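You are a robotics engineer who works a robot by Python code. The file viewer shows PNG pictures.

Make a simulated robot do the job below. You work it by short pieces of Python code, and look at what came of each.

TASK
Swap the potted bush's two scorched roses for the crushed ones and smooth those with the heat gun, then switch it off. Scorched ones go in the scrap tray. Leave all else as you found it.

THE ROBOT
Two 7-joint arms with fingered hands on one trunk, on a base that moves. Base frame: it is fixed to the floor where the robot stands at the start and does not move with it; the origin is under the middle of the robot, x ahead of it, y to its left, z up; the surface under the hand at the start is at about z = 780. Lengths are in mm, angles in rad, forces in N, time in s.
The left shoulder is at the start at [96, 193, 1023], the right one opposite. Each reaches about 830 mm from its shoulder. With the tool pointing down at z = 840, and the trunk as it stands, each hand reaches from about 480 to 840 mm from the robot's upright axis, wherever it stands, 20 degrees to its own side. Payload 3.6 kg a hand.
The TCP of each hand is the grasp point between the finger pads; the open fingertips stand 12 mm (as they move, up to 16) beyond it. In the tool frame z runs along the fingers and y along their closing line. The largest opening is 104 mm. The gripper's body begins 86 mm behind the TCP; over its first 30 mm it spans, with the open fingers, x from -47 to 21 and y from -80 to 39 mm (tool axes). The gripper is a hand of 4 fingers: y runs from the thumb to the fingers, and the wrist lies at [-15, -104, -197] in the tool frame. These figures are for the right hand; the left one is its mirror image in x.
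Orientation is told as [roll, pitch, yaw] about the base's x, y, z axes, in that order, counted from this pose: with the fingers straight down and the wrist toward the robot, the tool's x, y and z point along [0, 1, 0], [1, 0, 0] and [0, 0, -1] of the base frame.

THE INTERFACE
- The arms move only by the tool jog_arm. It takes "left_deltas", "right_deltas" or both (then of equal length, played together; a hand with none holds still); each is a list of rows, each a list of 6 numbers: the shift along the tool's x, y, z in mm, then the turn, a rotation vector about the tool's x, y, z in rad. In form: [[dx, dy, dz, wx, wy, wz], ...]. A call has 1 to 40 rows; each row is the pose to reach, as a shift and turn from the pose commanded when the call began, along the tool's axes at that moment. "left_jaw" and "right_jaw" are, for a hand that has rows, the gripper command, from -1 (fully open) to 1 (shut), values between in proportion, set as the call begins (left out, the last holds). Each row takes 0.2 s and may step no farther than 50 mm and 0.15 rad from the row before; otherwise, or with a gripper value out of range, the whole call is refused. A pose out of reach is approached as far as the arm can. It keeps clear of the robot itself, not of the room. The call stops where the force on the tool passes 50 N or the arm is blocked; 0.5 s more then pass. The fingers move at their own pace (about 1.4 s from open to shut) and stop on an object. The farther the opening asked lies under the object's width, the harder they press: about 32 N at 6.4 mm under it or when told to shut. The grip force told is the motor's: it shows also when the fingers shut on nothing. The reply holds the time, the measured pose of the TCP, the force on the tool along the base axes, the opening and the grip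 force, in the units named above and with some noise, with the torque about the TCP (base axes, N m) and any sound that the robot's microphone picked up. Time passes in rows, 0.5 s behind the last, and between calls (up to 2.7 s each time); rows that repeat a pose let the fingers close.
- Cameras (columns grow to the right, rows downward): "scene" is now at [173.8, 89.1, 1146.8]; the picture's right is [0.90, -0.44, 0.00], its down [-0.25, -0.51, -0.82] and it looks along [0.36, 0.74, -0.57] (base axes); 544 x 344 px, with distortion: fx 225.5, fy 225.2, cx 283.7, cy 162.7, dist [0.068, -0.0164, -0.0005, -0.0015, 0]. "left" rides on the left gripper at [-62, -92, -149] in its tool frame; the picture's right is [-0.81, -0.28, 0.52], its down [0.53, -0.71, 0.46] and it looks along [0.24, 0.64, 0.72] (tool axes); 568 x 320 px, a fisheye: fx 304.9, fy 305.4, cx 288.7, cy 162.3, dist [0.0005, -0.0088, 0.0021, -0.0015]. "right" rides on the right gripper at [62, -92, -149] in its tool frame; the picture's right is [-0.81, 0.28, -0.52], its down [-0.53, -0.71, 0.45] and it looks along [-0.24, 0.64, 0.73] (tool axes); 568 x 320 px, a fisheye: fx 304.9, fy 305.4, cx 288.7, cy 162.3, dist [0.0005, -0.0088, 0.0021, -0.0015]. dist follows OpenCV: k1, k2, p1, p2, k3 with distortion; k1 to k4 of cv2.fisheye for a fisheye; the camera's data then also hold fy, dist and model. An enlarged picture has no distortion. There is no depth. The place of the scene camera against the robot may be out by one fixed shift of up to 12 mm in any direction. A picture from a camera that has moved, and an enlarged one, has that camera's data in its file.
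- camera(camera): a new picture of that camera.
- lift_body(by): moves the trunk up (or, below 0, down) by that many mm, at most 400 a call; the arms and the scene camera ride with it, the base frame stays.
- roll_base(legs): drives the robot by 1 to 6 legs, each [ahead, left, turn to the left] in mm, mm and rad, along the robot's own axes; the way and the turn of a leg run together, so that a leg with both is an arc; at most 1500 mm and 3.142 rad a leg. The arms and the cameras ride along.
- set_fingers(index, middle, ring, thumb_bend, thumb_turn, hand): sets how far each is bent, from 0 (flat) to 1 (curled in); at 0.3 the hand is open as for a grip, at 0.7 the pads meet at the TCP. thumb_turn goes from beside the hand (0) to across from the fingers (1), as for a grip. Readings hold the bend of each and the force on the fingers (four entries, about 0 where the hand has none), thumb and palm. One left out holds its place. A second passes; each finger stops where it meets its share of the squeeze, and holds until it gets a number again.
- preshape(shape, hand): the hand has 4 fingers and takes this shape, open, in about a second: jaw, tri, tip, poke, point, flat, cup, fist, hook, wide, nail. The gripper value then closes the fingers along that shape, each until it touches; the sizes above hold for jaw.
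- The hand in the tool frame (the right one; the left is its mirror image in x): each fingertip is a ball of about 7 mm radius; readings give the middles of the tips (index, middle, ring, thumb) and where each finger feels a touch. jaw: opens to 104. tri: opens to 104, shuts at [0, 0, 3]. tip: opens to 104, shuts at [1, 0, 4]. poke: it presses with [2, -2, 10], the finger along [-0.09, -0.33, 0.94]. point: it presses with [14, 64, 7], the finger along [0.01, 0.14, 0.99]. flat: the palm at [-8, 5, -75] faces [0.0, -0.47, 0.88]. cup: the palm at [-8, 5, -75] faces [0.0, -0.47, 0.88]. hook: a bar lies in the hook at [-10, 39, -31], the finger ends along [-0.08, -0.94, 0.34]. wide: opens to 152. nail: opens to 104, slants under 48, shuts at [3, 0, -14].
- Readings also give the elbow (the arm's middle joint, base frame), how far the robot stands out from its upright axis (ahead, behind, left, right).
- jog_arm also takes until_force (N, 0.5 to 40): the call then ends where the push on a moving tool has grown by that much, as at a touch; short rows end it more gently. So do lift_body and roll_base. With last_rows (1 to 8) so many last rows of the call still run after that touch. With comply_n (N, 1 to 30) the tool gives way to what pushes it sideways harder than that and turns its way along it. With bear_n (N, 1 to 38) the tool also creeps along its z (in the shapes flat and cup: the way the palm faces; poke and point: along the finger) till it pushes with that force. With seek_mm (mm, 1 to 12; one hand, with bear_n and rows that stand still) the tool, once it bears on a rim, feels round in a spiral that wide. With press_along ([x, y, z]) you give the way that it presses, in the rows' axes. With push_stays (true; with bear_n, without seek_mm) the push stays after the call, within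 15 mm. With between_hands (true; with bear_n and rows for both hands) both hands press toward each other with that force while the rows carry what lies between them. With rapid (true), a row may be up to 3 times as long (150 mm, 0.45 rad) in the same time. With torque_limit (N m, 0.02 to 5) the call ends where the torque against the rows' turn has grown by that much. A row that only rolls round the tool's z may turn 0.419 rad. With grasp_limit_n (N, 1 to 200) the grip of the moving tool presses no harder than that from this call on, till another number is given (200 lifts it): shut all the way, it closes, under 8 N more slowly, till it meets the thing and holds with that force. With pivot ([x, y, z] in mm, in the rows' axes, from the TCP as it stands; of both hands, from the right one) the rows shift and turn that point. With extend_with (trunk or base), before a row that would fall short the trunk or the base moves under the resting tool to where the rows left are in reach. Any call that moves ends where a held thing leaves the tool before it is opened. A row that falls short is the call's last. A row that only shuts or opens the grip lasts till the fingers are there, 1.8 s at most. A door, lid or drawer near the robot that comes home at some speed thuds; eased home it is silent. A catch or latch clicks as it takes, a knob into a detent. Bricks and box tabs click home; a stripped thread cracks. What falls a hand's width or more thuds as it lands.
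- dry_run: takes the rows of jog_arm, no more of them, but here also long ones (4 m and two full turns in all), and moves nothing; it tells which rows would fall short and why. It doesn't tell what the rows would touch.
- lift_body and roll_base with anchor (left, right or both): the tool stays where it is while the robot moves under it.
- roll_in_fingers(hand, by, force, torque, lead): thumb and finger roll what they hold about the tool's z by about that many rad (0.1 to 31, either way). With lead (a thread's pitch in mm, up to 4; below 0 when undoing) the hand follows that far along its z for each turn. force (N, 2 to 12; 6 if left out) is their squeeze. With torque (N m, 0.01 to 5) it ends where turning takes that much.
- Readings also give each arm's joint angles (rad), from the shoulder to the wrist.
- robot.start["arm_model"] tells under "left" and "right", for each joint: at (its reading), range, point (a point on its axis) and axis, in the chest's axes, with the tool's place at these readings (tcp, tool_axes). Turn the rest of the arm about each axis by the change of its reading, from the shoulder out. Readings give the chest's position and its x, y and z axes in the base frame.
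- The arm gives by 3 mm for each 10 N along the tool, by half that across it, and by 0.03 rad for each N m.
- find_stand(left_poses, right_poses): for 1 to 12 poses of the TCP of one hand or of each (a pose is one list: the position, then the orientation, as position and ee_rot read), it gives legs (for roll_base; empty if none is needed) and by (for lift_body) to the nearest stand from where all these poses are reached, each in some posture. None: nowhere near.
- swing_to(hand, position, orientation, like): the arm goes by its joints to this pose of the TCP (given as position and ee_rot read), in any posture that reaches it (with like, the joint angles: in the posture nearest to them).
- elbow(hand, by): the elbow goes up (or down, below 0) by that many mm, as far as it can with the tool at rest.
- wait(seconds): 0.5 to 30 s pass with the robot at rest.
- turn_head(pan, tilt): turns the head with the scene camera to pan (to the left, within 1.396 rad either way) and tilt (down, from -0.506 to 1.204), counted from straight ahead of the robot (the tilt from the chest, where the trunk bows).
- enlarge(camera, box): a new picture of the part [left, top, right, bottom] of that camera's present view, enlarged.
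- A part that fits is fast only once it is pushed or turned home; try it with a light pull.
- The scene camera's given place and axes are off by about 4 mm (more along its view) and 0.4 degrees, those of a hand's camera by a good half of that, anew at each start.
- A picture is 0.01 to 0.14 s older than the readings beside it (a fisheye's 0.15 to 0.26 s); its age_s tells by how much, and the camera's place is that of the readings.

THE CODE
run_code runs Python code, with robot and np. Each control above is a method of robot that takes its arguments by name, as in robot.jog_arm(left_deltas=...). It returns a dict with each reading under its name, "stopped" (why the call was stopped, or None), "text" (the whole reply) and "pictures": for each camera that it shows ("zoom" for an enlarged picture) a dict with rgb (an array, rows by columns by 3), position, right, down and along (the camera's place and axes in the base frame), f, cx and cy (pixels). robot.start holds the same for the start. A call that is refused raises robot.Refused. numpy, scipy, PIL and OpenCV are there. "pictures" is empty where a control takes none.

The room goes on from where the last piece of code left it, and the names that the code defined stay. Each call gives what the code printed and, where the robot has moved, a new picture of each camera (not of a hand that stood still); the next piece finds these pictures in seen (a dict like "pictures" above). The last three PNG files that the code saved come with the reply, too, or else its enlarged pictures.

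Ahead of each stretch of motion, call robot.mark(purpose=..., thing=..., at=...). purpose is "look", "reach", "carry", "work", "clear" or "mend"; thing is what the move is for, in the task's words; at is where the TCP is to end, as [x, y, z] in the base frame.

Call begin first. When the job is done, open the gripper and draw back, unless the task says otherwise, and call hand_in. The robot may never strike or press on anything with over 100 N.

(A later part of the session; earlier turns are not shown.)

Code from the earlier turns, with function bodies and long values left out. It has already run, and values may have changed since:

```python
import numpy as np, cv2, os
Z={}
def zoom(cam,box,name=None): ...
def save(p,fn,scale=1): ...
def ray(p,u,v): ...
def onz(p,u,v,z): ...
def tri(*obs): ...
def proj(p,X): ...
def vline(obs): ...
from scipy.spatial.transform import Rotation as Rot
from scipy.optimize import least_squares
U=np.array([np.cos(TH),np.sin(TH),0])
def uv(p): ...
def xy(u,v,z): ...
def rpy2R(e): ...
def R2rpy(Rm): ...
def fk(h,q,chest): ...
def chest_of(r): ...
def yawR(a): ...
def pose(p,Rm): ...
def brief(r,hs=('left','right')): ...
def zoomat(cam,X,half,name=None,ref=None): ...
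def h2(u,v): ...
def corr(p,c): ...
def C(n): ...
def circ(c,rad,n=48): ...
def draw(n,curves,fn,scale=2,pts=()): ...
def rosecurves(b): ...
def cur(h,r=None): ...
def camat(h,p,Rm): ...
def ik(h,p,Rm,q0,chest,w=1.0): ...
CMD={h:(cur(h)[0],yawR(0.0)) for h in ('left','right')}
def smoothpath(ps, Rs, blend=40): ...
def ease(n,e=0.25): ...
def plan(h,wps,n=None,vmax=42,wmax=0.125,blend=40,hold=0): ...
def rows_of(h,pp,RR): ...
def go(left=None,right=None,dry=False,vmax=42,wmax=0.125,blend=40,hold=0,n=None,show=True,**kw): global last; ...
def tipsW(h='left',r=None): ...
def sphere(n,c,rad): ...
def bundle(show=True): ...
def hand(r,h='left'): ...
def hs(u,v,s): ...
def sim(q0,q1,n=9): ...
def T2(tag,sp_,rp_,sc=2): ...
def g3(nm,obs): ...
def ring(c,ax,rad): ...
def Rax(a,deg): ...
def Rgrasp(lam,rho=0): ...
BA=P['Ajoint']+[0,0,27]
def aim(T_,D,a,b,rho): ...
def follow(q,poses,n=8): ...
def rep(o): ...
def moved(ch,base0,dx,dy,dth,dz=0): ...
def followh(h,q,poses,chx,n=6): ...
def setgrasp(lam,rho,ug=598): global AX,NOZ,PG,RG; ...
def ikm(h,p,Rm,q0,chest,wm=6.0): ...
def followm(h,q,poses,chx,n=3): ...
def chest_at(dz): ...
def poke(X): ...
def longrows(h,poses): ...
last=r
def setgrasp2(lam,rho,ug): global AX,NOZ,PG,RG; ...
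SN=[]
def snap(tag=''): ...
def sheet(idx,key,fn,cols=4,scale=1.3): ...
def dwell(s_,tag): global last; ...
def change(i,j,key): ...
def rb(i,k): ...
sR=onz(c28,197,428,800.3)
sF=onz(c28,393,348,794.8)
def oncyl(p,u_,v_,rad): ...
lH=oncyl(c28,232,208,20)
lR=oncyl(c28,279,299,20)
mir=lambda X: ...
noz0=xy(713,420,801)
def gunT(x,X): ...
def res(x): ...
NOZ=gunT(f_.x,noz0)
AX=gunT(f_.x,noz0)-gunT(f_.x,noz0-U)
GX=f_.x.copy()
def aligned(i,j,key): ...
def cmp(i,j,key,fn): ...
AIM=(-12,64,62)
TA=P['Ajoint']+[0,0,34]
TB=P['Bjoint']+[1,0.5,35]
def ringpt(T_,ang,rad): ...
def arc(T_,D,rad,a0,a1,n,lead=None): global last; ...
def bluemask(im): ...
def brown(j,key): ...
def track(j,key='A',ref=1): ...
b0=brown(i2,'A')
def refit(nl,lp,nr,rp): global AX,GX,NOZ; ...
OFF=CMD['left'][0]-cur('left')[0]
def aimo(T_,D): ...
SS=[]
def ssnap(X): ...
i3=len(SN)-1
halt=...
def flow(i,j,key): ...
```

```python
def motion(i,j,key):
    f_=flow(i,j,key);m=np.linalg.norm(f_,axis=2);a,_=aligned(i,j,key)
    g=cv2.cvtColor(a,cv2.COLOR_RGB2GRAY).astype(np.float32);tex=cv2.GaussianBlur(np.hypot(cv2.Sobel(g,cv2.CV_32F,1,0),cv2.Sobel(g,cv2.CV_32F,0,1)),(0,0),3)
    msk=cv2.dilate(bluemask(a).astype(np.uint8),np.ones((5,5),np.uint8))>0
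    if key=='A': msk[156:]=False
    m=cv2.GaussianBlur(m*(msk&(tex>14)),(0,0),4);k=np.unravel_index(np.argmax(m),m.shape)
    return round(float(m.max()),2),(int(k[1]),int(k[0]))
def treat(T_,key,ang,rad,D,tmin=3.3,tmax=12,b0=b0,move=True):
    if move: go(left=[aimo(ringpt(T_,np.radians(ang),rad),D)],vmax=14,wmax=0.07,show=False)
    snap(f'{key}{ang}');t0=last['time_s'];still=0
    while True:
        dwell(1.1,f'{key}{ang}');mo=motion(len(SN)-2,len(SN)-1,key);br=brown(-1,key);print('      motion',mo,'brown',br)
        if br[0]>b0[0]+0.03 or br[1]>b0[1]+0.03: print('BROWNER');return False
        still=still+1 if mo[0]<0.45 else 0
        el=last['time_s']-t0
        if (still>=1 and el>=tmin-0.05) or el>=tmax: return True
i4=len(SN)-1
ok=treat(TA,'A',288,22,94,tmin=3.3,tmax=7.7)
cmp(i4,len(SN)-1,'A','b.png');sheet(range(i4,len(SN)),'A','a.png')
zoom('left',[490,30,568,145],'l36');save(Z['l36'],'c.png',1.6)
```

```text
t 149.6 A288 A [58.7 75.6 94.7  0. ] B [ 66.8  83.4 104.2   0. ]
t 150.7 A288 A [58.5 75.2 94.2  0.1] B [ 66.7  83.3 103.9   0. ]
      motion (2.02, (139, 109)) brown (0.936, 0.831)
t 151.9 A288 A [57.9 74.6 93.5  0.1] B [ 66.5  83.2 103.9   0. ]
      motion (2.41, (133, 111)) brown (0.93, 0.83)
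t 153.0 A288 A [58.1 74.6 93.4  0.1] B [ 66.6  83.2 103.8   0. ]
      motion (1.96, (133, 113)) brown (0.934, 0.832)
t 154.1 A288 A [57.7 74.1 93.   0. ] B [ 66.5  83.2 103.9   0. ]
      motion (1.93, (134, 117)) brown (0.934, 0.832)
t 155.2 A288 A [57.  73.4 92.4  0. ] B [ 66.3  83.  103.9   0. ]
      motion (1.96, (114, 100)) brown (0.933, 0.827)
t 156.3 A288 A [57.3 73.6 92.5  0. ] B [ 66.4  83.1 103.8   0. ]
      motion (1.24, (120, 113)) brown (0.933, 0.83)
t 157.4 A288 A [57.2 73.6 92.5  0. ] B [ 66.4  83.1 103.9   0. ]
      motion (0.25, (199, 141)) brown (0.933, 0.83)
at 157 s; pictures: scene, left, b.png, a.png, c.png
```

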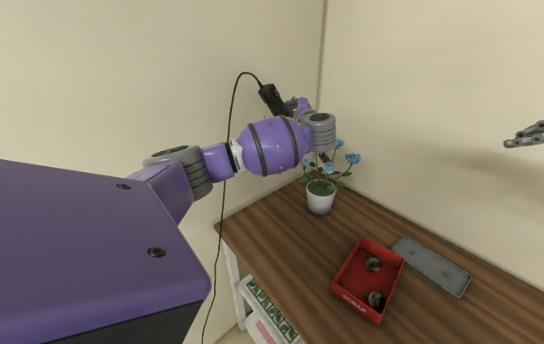

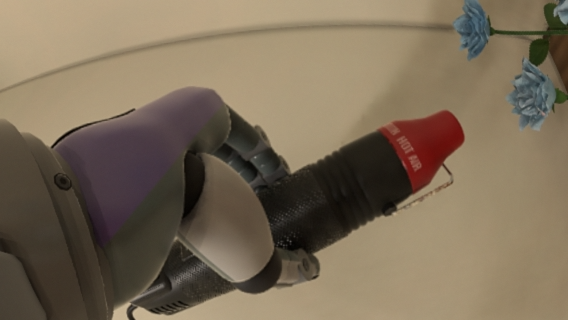

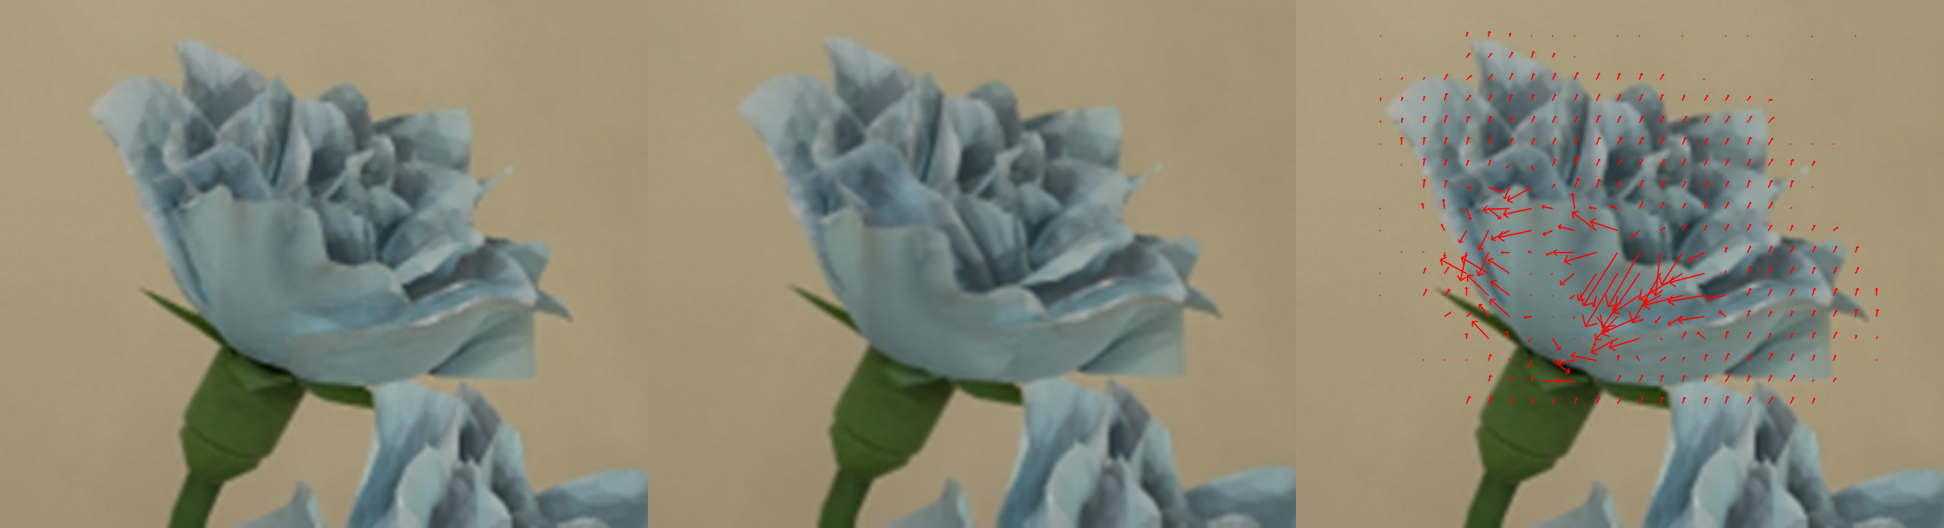

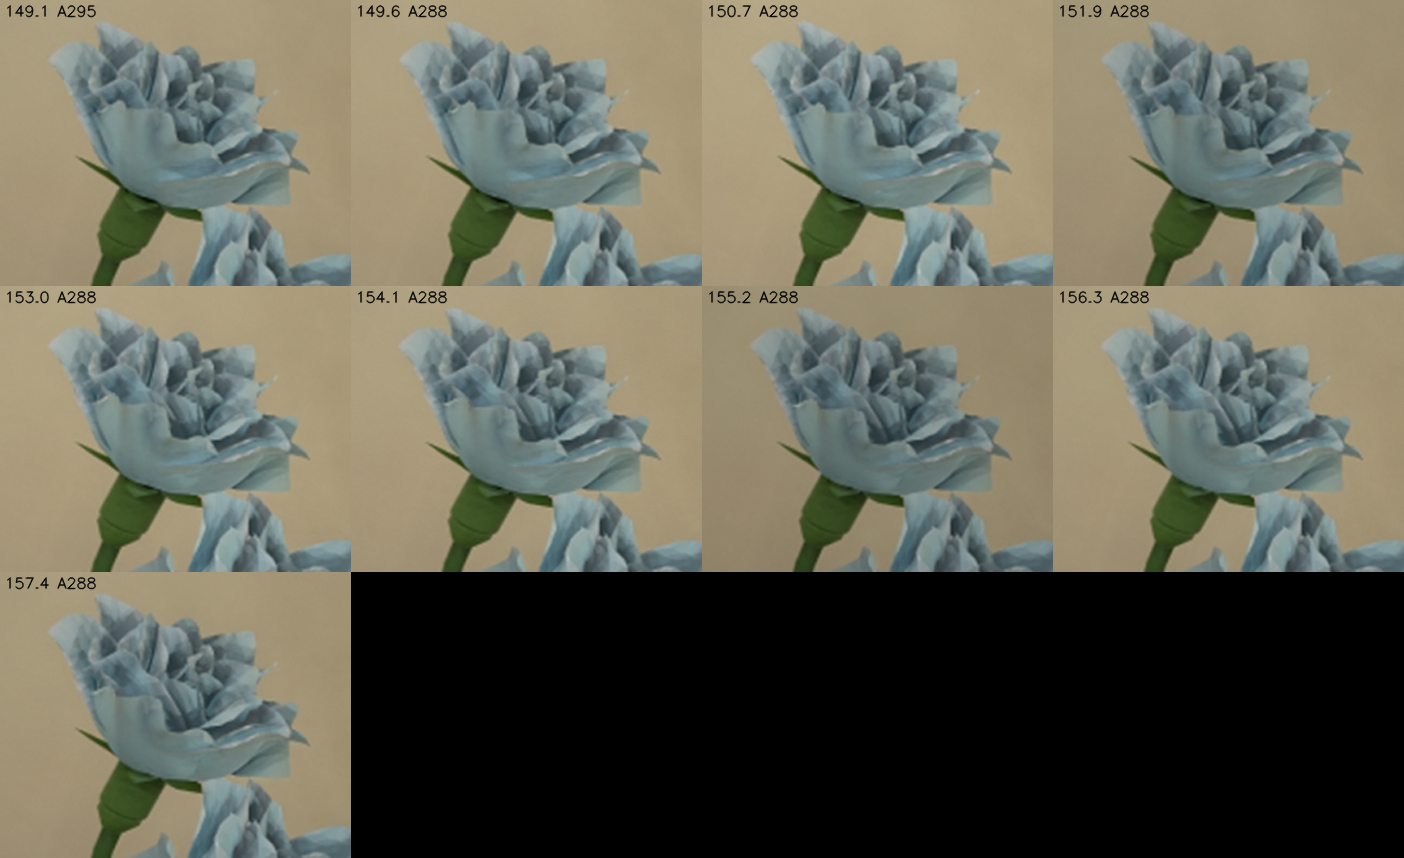

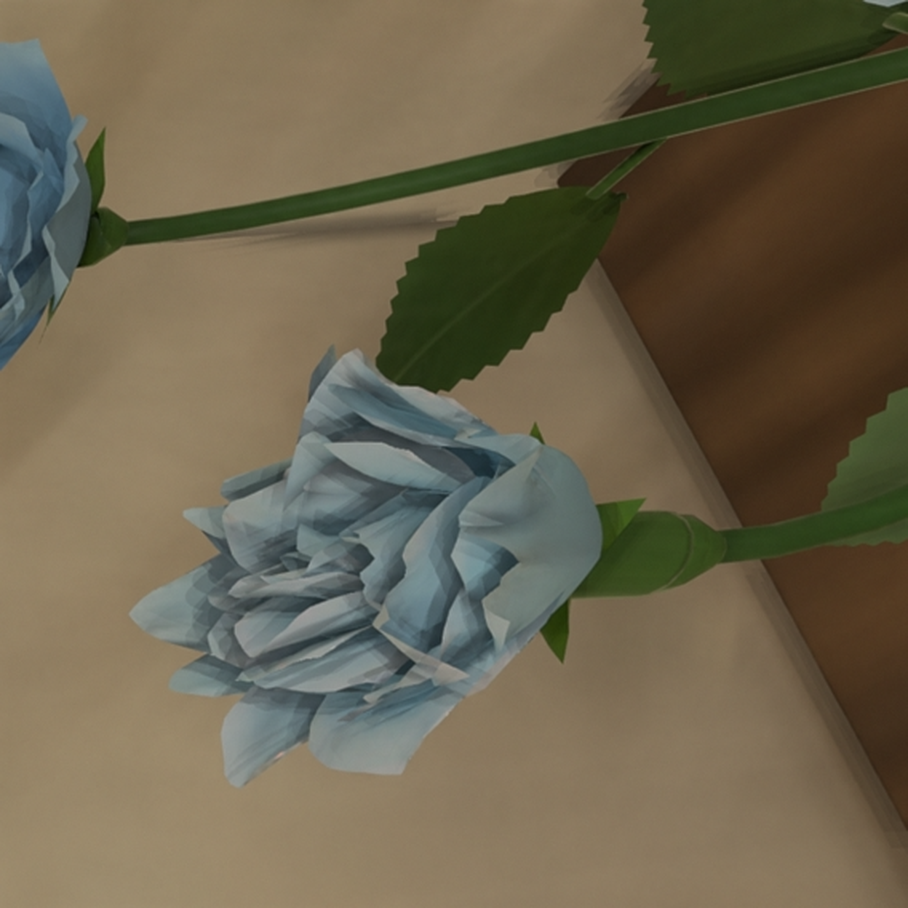

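```python
i5=len(SN)-1
for ang in (345,45,108):
    ok=treat(TA,'A',ang,20,100,tmin=3.3,tmax=8)
    if not ok: break
cmp(i5,len(SN)-1,'A','b.png');cmp(1,len(SN)-1,'A','a.png')
zoom('left',[330,90,490,250],'l37');save(np.hstack([Z['l34']['rgb'],Z['l37']['rgb']]),'c.png')
```

```text
t 158.3 A345 A [57.5 74.  93.1  0. ] B [ 68.6  85.8 107.6   0. ]
t 159.4 A345 A [57.5 74.  92.9  0. ] B [ 68.7  85.8 107.6   0. ]
      motion (0.84, (191, 127)) brown (0.935, 0.832)
t 160.5 A345 A [57.5 73.9 92.9  0. ] B [ 68.6  85.8 107.5   0. ]
      motion (0.46, (196, 132)) brown (0.938, 0.83)
t 161.6 A345 A [57.6 74.  93.   0. ] B [ 68.7  85.8 107.5   0. ]
      motion (0.34, (47, 58)) brown (0.934, 0.832)
t 162.4 A45 A [57.3 73.8 92.9  0. ] B [ 69.6  86.9 109.3   0. ]
t 163.5 A45 A [57.3 73.9 92.9  0. ] B [ 69.9  87.4 109.9   0. ]
      motion (0.93, (184, 134)) brown (0.932, 0.829)
t 164.6 A45 A [57.6 74.1 93.   0. ] B [ 70.1  87.5 109.7   0. ]
      motion (0.45, (198, 127)) brown (0.934, 0.831)
t 165.7 A45 A [57.7 74.1 93.   0. ] B [ 70.1  87.5 109.7   0. ]
      motion (0.29, (75, 38)) brown (0.939, 0.831)
t 166.4 A108 A [58.6 75.2 94.5  0. ] B [ 70.6  88.  110.5   0. ]
t 167.6 A108 A [58.4 75.1 94.8  0. ] B [ 70.4  88.  110.7   0. ]
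      motion (2.12, (188, 130)) brown (0.93, 0.829)
t 168.7 A108 A [58.4 75.2 94.8  0. ] B [ 70.4  88.  110.6   0. ]
      motion (0.41, (109, 149)) brown (0.93, 0.828)
t 169.8 A108 A [58.6 75.4 94.9  0. ] B [ 70.5  88.  110.5   0. ]
      motion (0.3, (197, 136)) brown (0.932, 0.831)
at 170 s; pictures: scene, left, b.png, a.png, c.png
```

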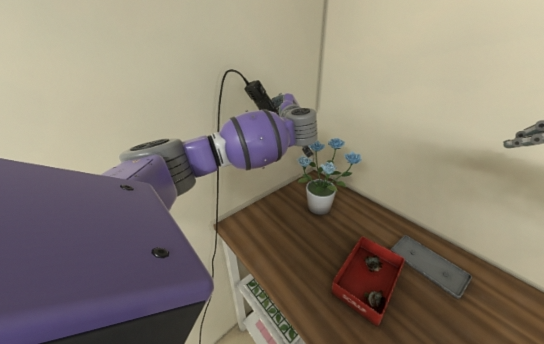

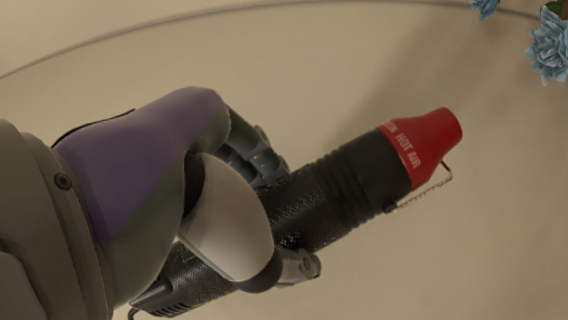

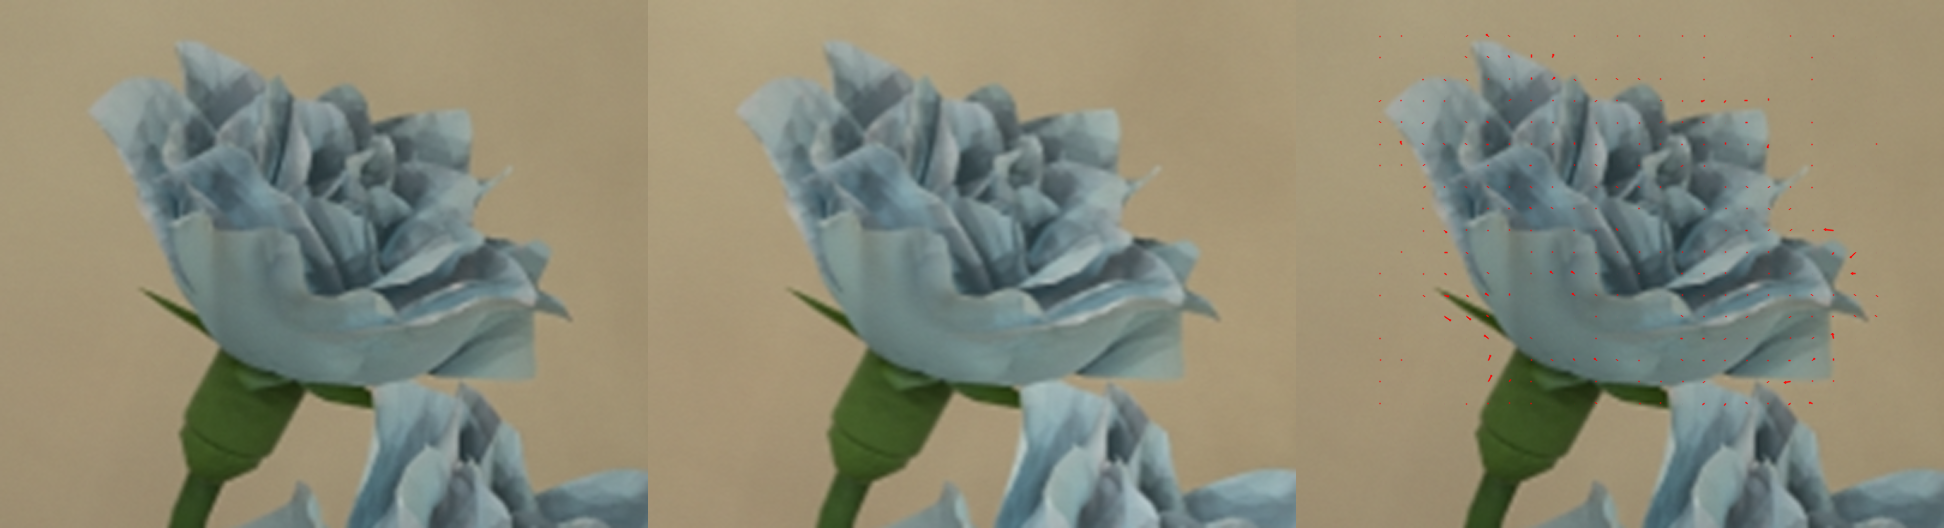

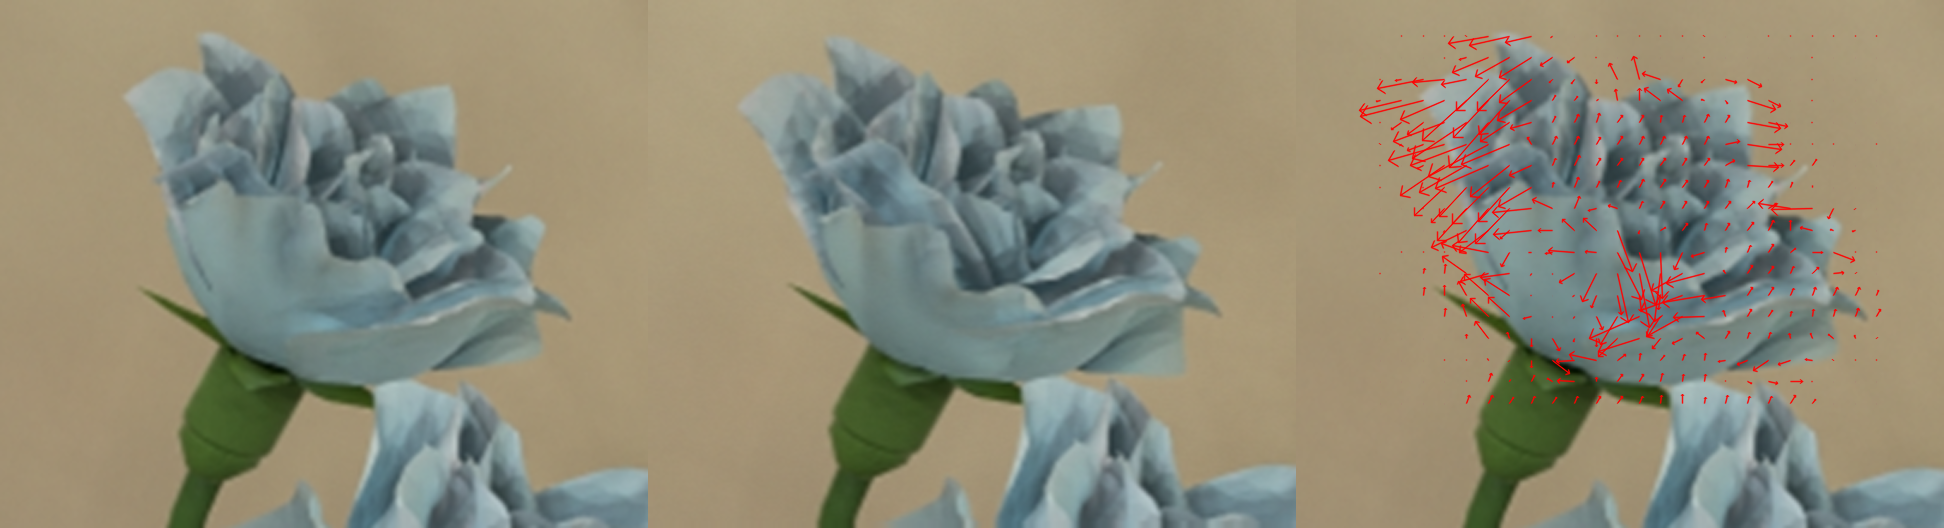

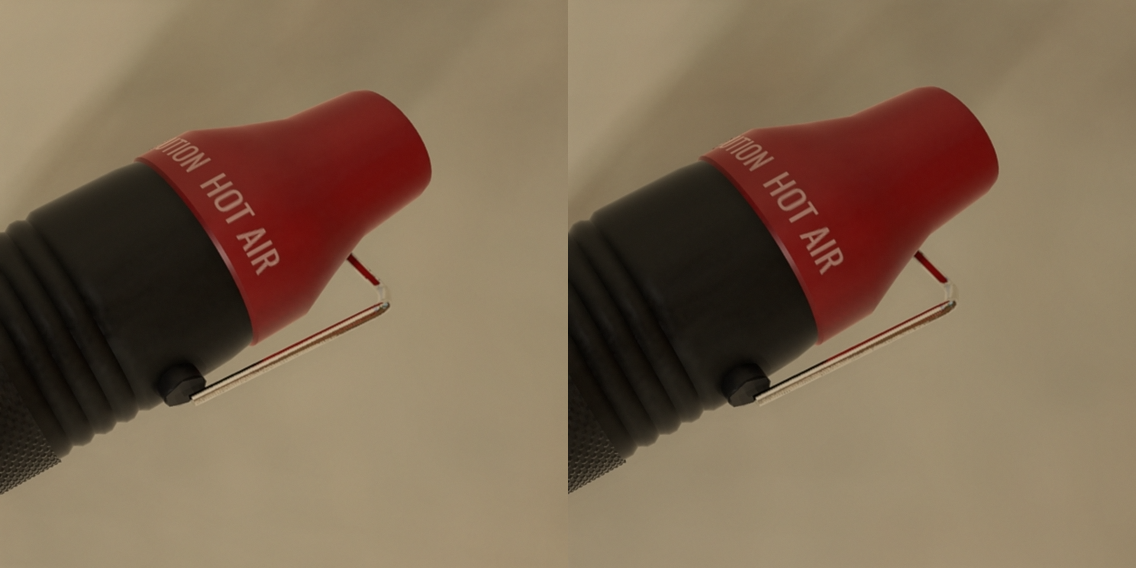

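```python
def aligned(i,j,key):
    a,b=SN[i][key],SN[j][key]
    g=lambda x: cv2.cvtColor(x,cv2.COLOR_RGB2GRAY).astype(np.float32)
    m=np.zeros(a.shape[:2],np.uint8);m[170:218,45:125]=1
    Wm=np.eye(2,3,dtype=np.float32)
    try: _,Wm=cv2.findTransformECC(g(a),g(b),Wm,cv2.MOTION_TRANSLATION,(3,50,1e-4),m,3)
    except cv2.error: pass
    return a,cv2.warpAffine(b,Wm,(a.shape[1],a.shape[0]),flags=cv2.INTER_LINEAR+cv2.WARP_INVERSE_MAP,borderMode=cv2.BORDER_REPLICATE)
def brownB(j):
    im=SN[j]['B'].astype(np.float32);m=np.zeros(im.shape[:2],np.uint8);cv2.ellipse(m,(140,108),(66,38),25,0,360,1,-1)
    px=im[m>0];ratio=px[:,0]/(px[:,2]+1);return round(float(np.percentile(ratio,97)),3),round(float(np.median(ratio)),3)
brownA=brown
def brown(j,key): return brownB(j) if key=='B' else brownA(j,key)
iB=len(SN)-1;bB=brown(iB,'B');print(bB,brown(1,'B'))
robot.mark(purpose='work',thing='second crushed rose',at=aimo(TB,98)[0].round(1).tolist())
go(left=[aimo(ringpt(TB,np.radians(115),18),98)],vmax=30)
ok=treat(TB,'B',115,18,98,tmin=3.3,tmax=9,b0=bB,move=False)
cmp(iB,len(SN)-1,'B','b.png');sheet(range(iB,len(SN)),'B','a.png')
```

```text
(0.972, 0.861) (0.972, 0.861)
t 171.2 stopped None
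left pos [602.6, 453.9, 1198.6] rot [1.149, -0.406, 0.497] F [-0.1, 0.2, -2.5] M [0.01, -0.08, 0.0] open 30.6 grip 32.0
   q [1.2, 0.95, -0.89, 1.71, -0.28, -1.73, 0.37] elbow [298.8, 322.2, 1193.4] uv [ 358.4  254.3 1193.4]
  >> left joints allow a turn about the tool's z of: [2.443, -1.745]
t 171.2 B115 A [57.5 73.8 92.7  0. ] B [62.7 78.1 96.6  0. ]
t 172.3 B115 A [57.6 73.9 93.   0. ] B [62.6 78.2 96.8  0. ]
      motion (1.45, (73, 46)) brown (0.986, 0.866)
t 173.5 B115 A [57.6 74.  93.   0. ] B [62.7 78.1 96.7  0. ]
      motion (1.31, (80, 32)) brown (0.985, 0.867)
t 174.8 B115 A [57.5 73.9 92.9  0. ] B [62.6 78.1 96.7  0. ]
      motion (2.12, (113, 26)) brown (0.985, 0.867)
t 175.9 B115 A [57.5 73.9 92.9  0. ] B [62.4 77.9 96.5  0. ]
      motion (2.78, (73, 45)) brown (0.992, 0.866)
t 177.1 B115 A [57.4 73.8 92.9  0. ] B [62.3 77.8 96.5  0. ]
      motion (2.23, (76, 41)) brown (0.991, 0.865)
t 178.2 B115 A [57.3 73.8 92.8  0. ] B [62.3 77.7 96.6  0. ]
      motion (2.25, (77, 25)) brown (0.985, 0.862)
t 179.2 B115 A [57.5 73.8 92.8  0. ] B [62.4 77.8 96.6  0. ]
      motion (2.23, (68, 48)) brown (0.986, 0.862)
t 180.3 B115 A [57.4 73.8 92.7  0. ] B [62.4 77.9 96.7  0. ]
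      motion (1.9, (88, 20)) brown (0.992, 0.86)
at 180 s; pictures: scene, left, b.png, a.png
```

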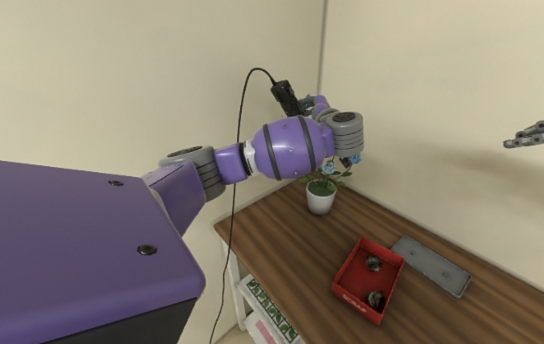

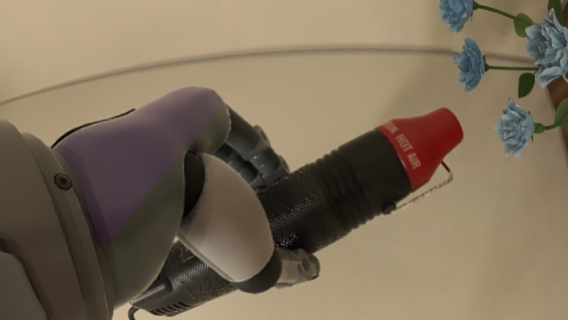

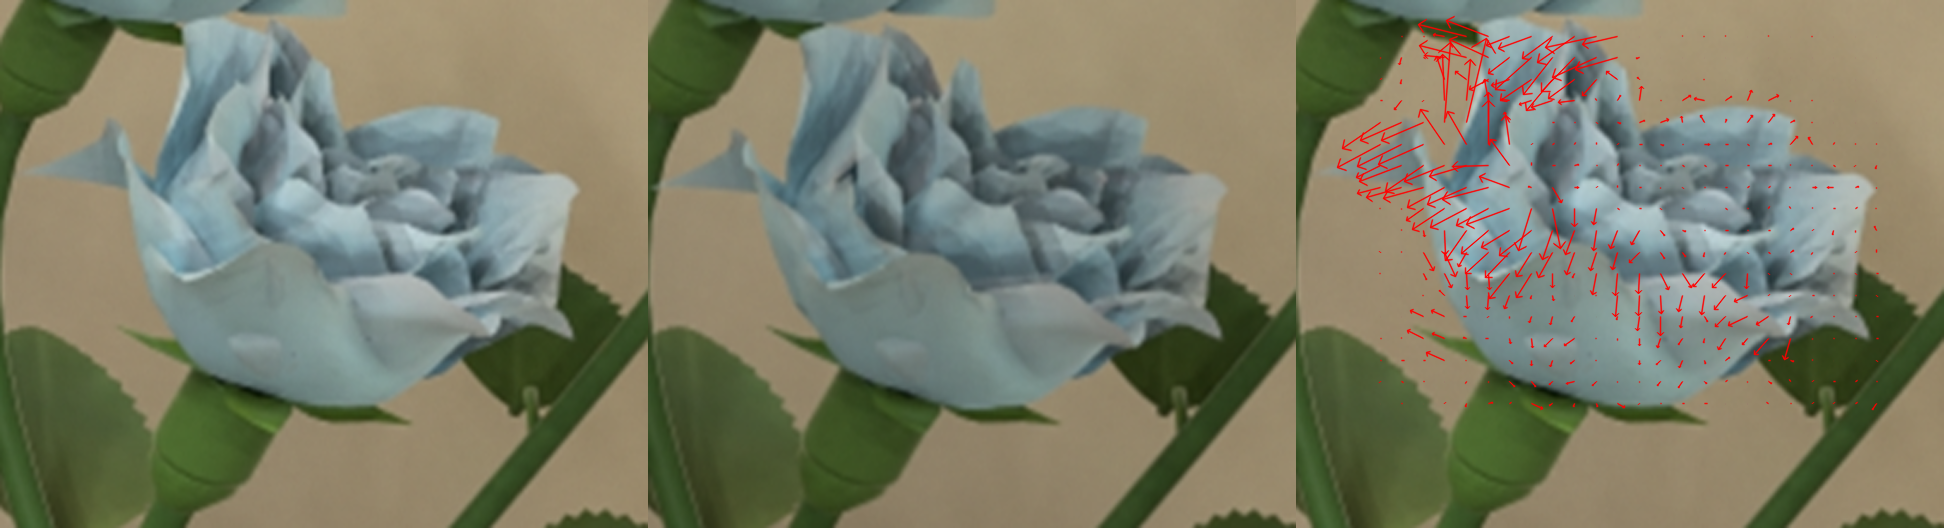

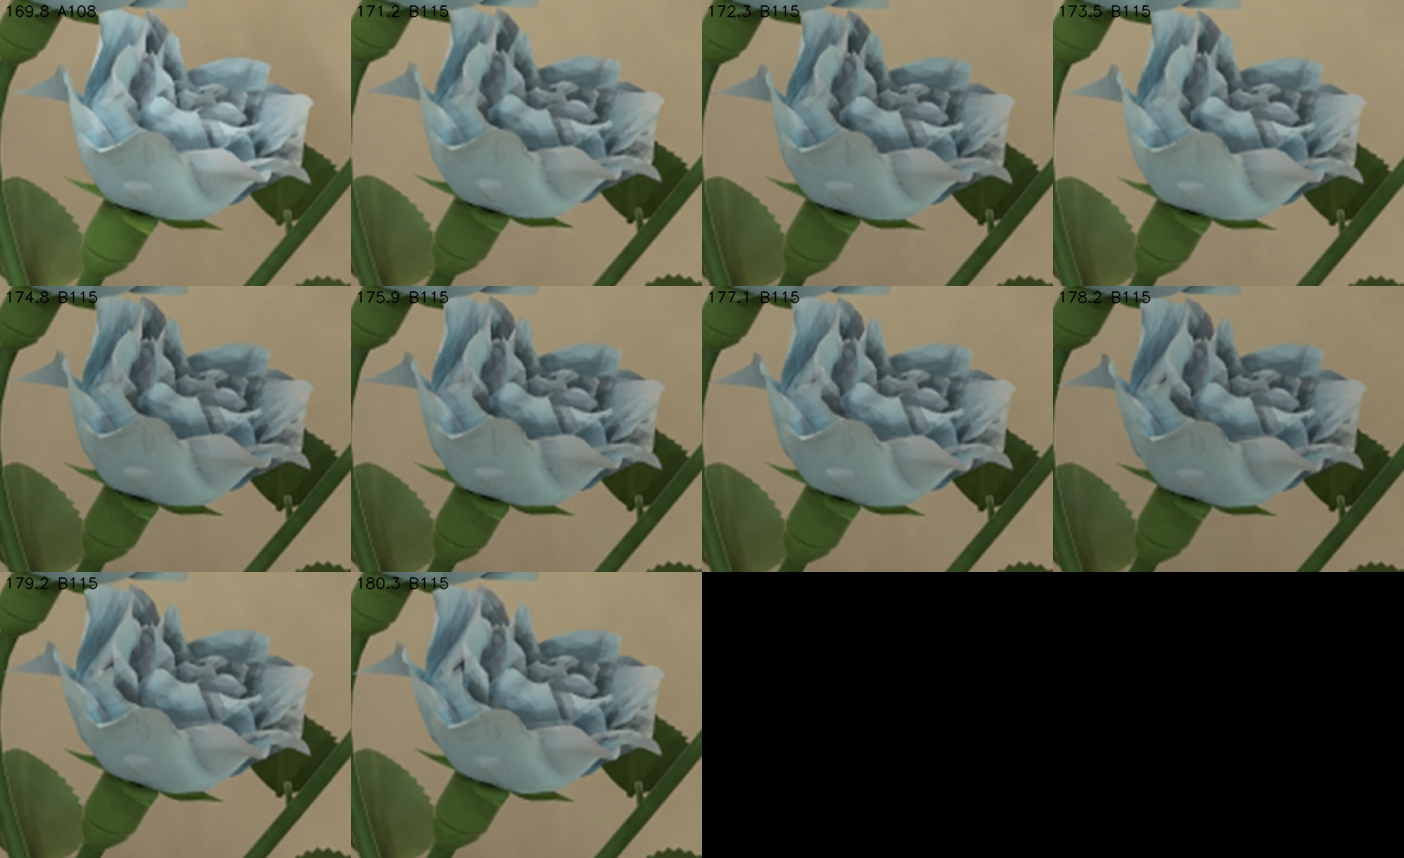

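```python
bB=(0.988,0.864);i6=len(SN)-1
ok=treat(TB,'B',115,18,98,tmin=1.0,tmax=6,b0=bB,move=False)
i7=len(SN)-1
if ok: ok=treat(TB,'B',200,19,97,tmin=3.3,tmax=8,b0=bB)
cmp(i6,i7,'B','a.png');cmp(i7,len(SN)-1,'B','b.png')
zoom('left',[495,0,568,100],'l38');save(Z['l38'],'c.png',1.6)
```

```text
t 180.3 B115 A [57.5 73.8 92.8  0. ] B [62.4 77.9 96.7  0. ]
t 181.4 B115 A [57.8 74.  92.9  0. ] B [62.8 78.2 97.1  0. ]
      motion (2.05, (41, 70)) brown (0.993, 0.862)
t 182.6 B115 A [57.3 73.7 92.8  0. ] B [62.4 78.  97.1  0. ]
      motion (1.93, (82, 80)) brown (0.991, 0.86)
t 183.7 B115 A [57.4 73.7 92.7  0. ] B [62.5 78.2 97.3  0. ]
      motion (2.34, (82, 84)) brown (0.993, 0.86)
t 184.8 B115 A [57.6 73.9 92.8  0. ] B [62.7 78.3 97.5  0. ]
      motion (1.98, (81, 86)) brown (0.992, 0.859)
t 185.8 B115 A [57.6 73.9 92.8  0. ] B [62.6 78.3 97.6  0. ]
      motion (2.75, (80, 86)) brown (0.992, 0.857)
t 186.9 B115 A [57.5 73.8 92.9  0. ] B [62.6 78.4 97.8  0. ]
      motion (1.14, (150, 138)) brown (0.992, 0.854)
t 187.9 B200 A [57.3 73.3 92.   0. ] B [61.1 76.1 94.6  0. ]
t 189.0 B200 A [57.  73.1 92.   0. ] B [60.7 76.  94.8  0. ]
      motion (1.5, (128, 105)) brown (0.992, 0.852)
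t 190.1 B200 A [57.4 73.4 92.1  0. ] B [60.9 76.1 94.8  0. ]
      motion (1.81, (130, 110)) brown (0.994, 0.85)
t 191.2 B200 A [57.1 73.3 92.   0. ] B [60.5 75.9 95.   0. ]
      motion (2.54, (133, 114)) brown (0.993, 0.843)
t 192.3 B200 A [56.8 73.  91.8  0. ] B [60.2 75.7 94.9  0. ]
      motion (2.28, (129, 117)) brown (0.992, 0.839)
t 193.4 B200 A [57.1 73.2 92.   0. ] B [60.4 75.8 94.9  0. ]
      motion (0.32, (58, 116)) brown (0.993, 0.841)
at 193 s; pictures: scene, left, a.png, b.png, c.png
```

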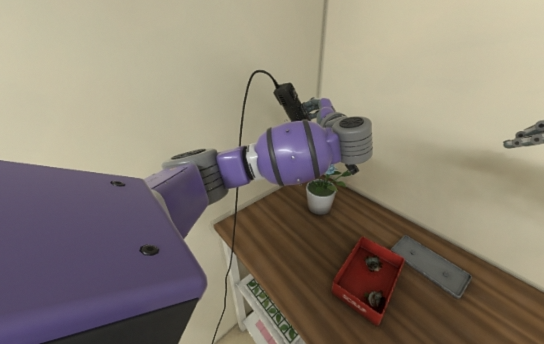

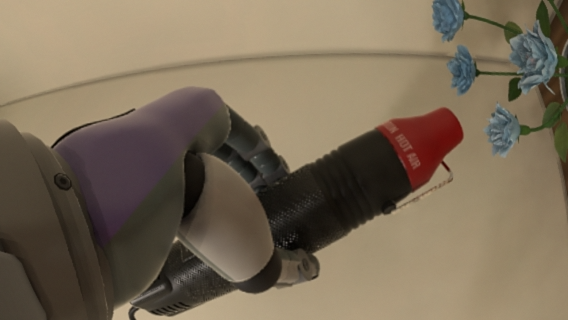

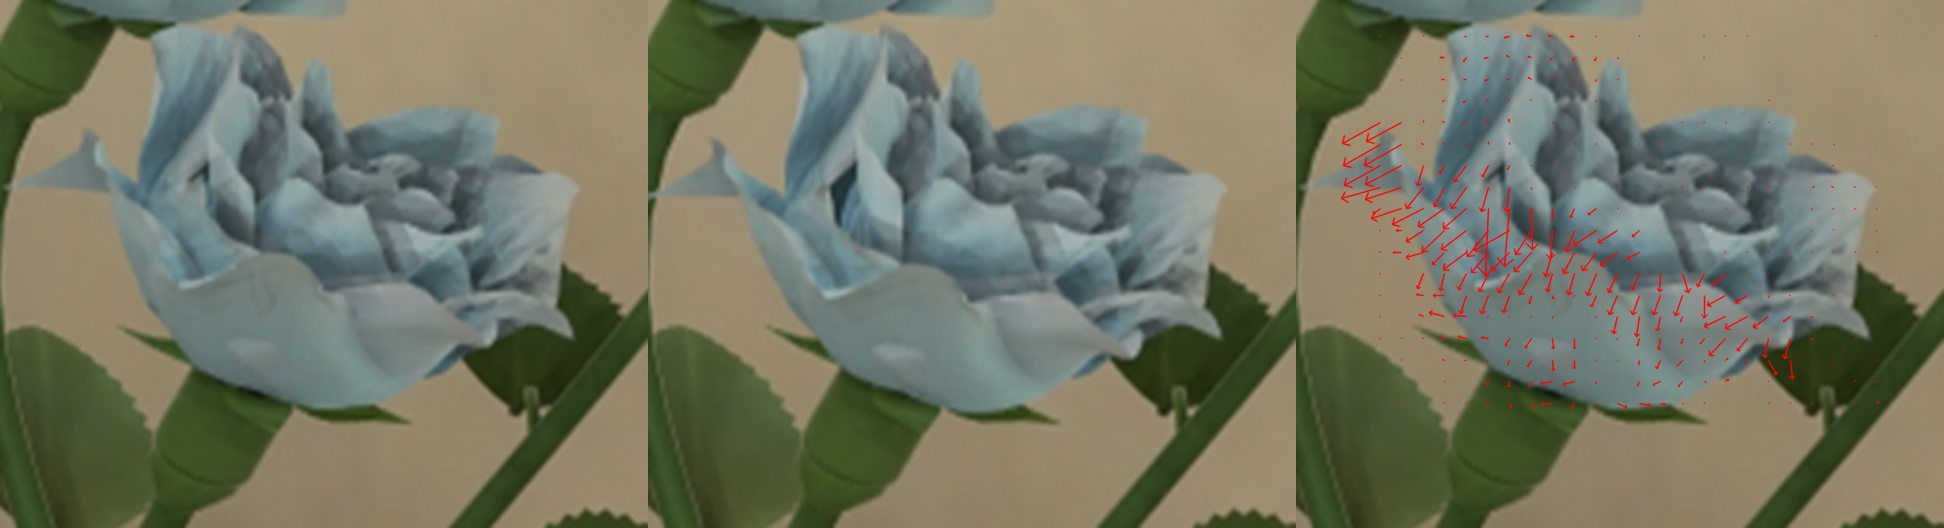

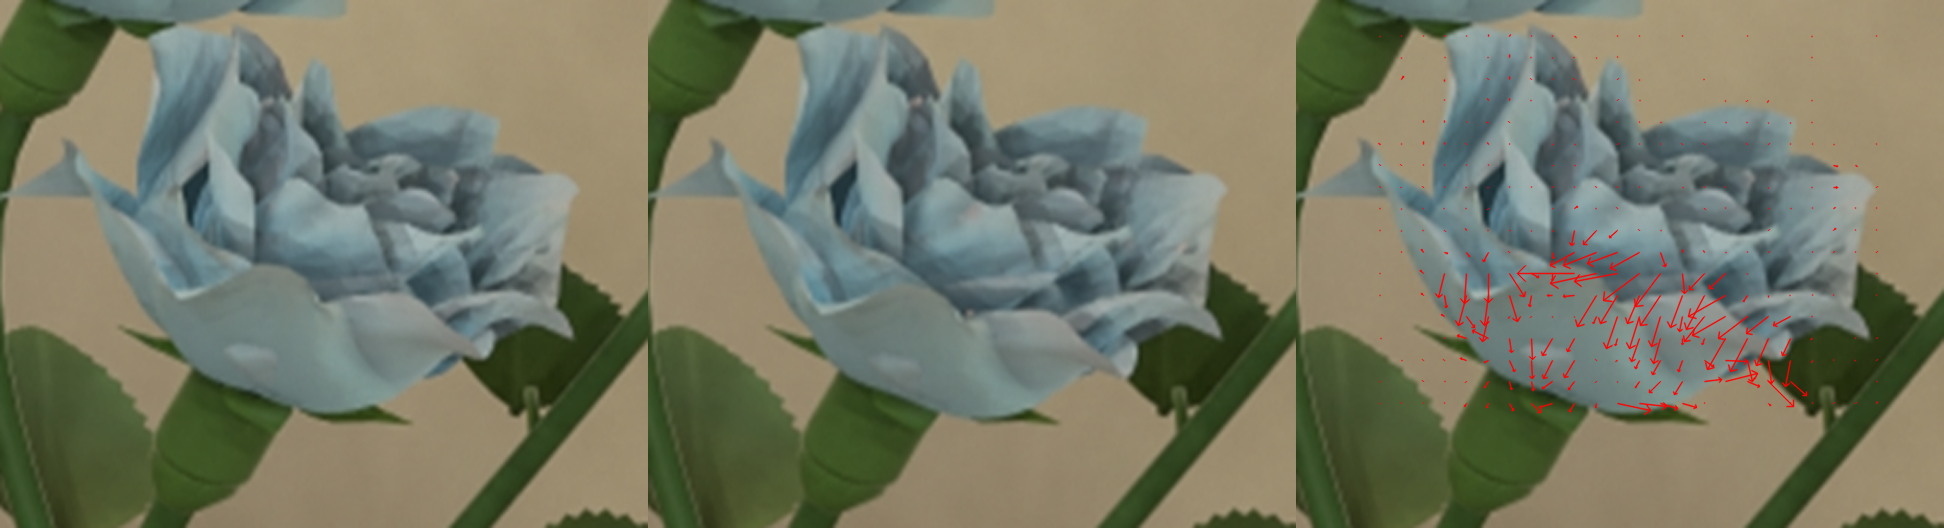

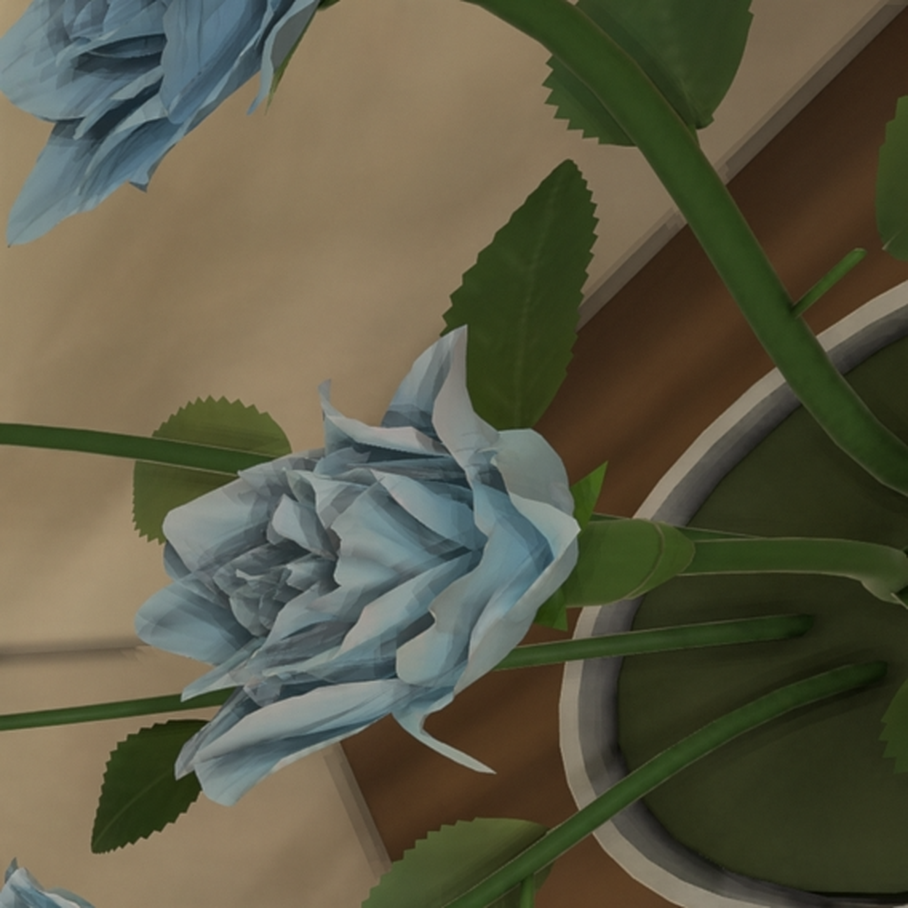

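```python
i8=len(SN)-1
for ang in (285,342,45):
    ok=treat(TB,'B',ang,21,96,tmin=4.4,tmax=12,b0=bB)
    if not ok: break
cmp(i8,len(SN)-1,'B','a.png');sheet(range(i8,len(SN),2),'B','b.png')
```

```text
t 194.2 B285 A [57.6 73.8 92.8  0.2] B [62.3 78.4 98.5  0. ]
t 195.3 B285 A [57.5 73.7 92.8  0. ] B [61.8 77.9 98.   0. ]
      motion (1.83, (82, 0)) brown (0.993, 0.836)
t 196.4 B285 A [57.8 73.9 92.8  0. ] B [62.2 78.1 98.1  0. ]
      motion (0.6, (146, 170)) brown (0.993, 0.839)
t 197.5 B285 A [57.6 73.8 92.8  0. ] B [62.1 78.1 98.2  0. ]
      motion (0.18, (112, 0)) brown (0.992, 0.837)
t 198.6 B285 A [57.5 73.7 92.8  0. ] B [62.  77.9 98.1  0. ]
      motion (0.22, (222, 88)) brown (0.992, 0.836)
t 199.4 B342 A [57.8 74.1 93.1  0. ] B [63.  79.1 99.5  0. ]
t 200.5 B342 A [57.6 73.9 92.9  0. ] B [63.  79.1 99.6  0. ]
      motion (1.0, (131, 94)) brown (0.985, 0.837)
t 201.6 B342 A [57.7 73.9 92.9  0. ] B [63.  79.2 99.6  0. ]
      motion (0.68, (146, 170)) brown (0.984, 0.837)
t 202.8 B342 A [57.5 73.8 92.9  0. ] B [62.9 79.1 99.7  0. ]
      motion (0.4, (220, 88)) brown (0.986, 0.836)
t 203.9 B342 A [57.6 73.8 92.9  0. ] B [63.  79.1 99.6  0. ]
      motion (0.21, (203, 96)) brown (0.986, 0.839)
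t 204.7 B45 A [57.6 73.9 93.   0. ] B [62.9 79.1 99.7  0. ]
t 205.8 B45 A [57.5 73.9 92.9  0. ] B [62.9 79.2 99.7  0. ]
      motion (0.97, (96, 152)) brown (0.984, 0.836)
t 206.9 B45 A [57.6 73.9 92.9  0. ] B [63.  79.2 99.7  0. ]
      motion (0.48, (106, 153)) brown (0.984, 0.836)
t 208.0 B45 A [57.7 73.9 92.9  0. ] B [63.  79.3 99.7  0. ]
      motion (0.89, (194, 52)) brown (0.985, 0.836)
t 209.1 B45 A [57.6 73.9 92.9  0. ] B [63.  79.3 99.8  0. ]
      motion (0.77, (180, 55)) brown (0.984, 0.836)
t 210.2 B45 A [57.4 73.7 92.7  0. ] B [62.9 79.2 99.8  0. ]
      motion (1.05, (181, 55)) brown (0.983, 0.836)
t 211.3 B45 A [57.6 73.9 92.9  0. ] B [62.9 79.2 99.7  0. ]
      motion (1.18, (221, 73)) brown (0.984, 0.836)
t 212.4 B45 A [57.8 74.  92.9  0. ] B [63.2 79.4 99.8  0. ]
      motion (1.07, (182, 55)) brown (0.988, 0.837)
t 213.5 B45 A [57.5 73.8 92.9  0. ] B [62.9 79.2 99.7  0. ]
      motion (0.99, (183, 55)) brown (0.985, 0.835)
t 214.7 B45 A [57.7 74.  92.9  0. ] B [63.1 79.3 99.7  0. ]
      motion (0.38, (217, 74)) brown (0.985, 0.837)
at 215 s; pictures: scene, left, a.png, b.png
```

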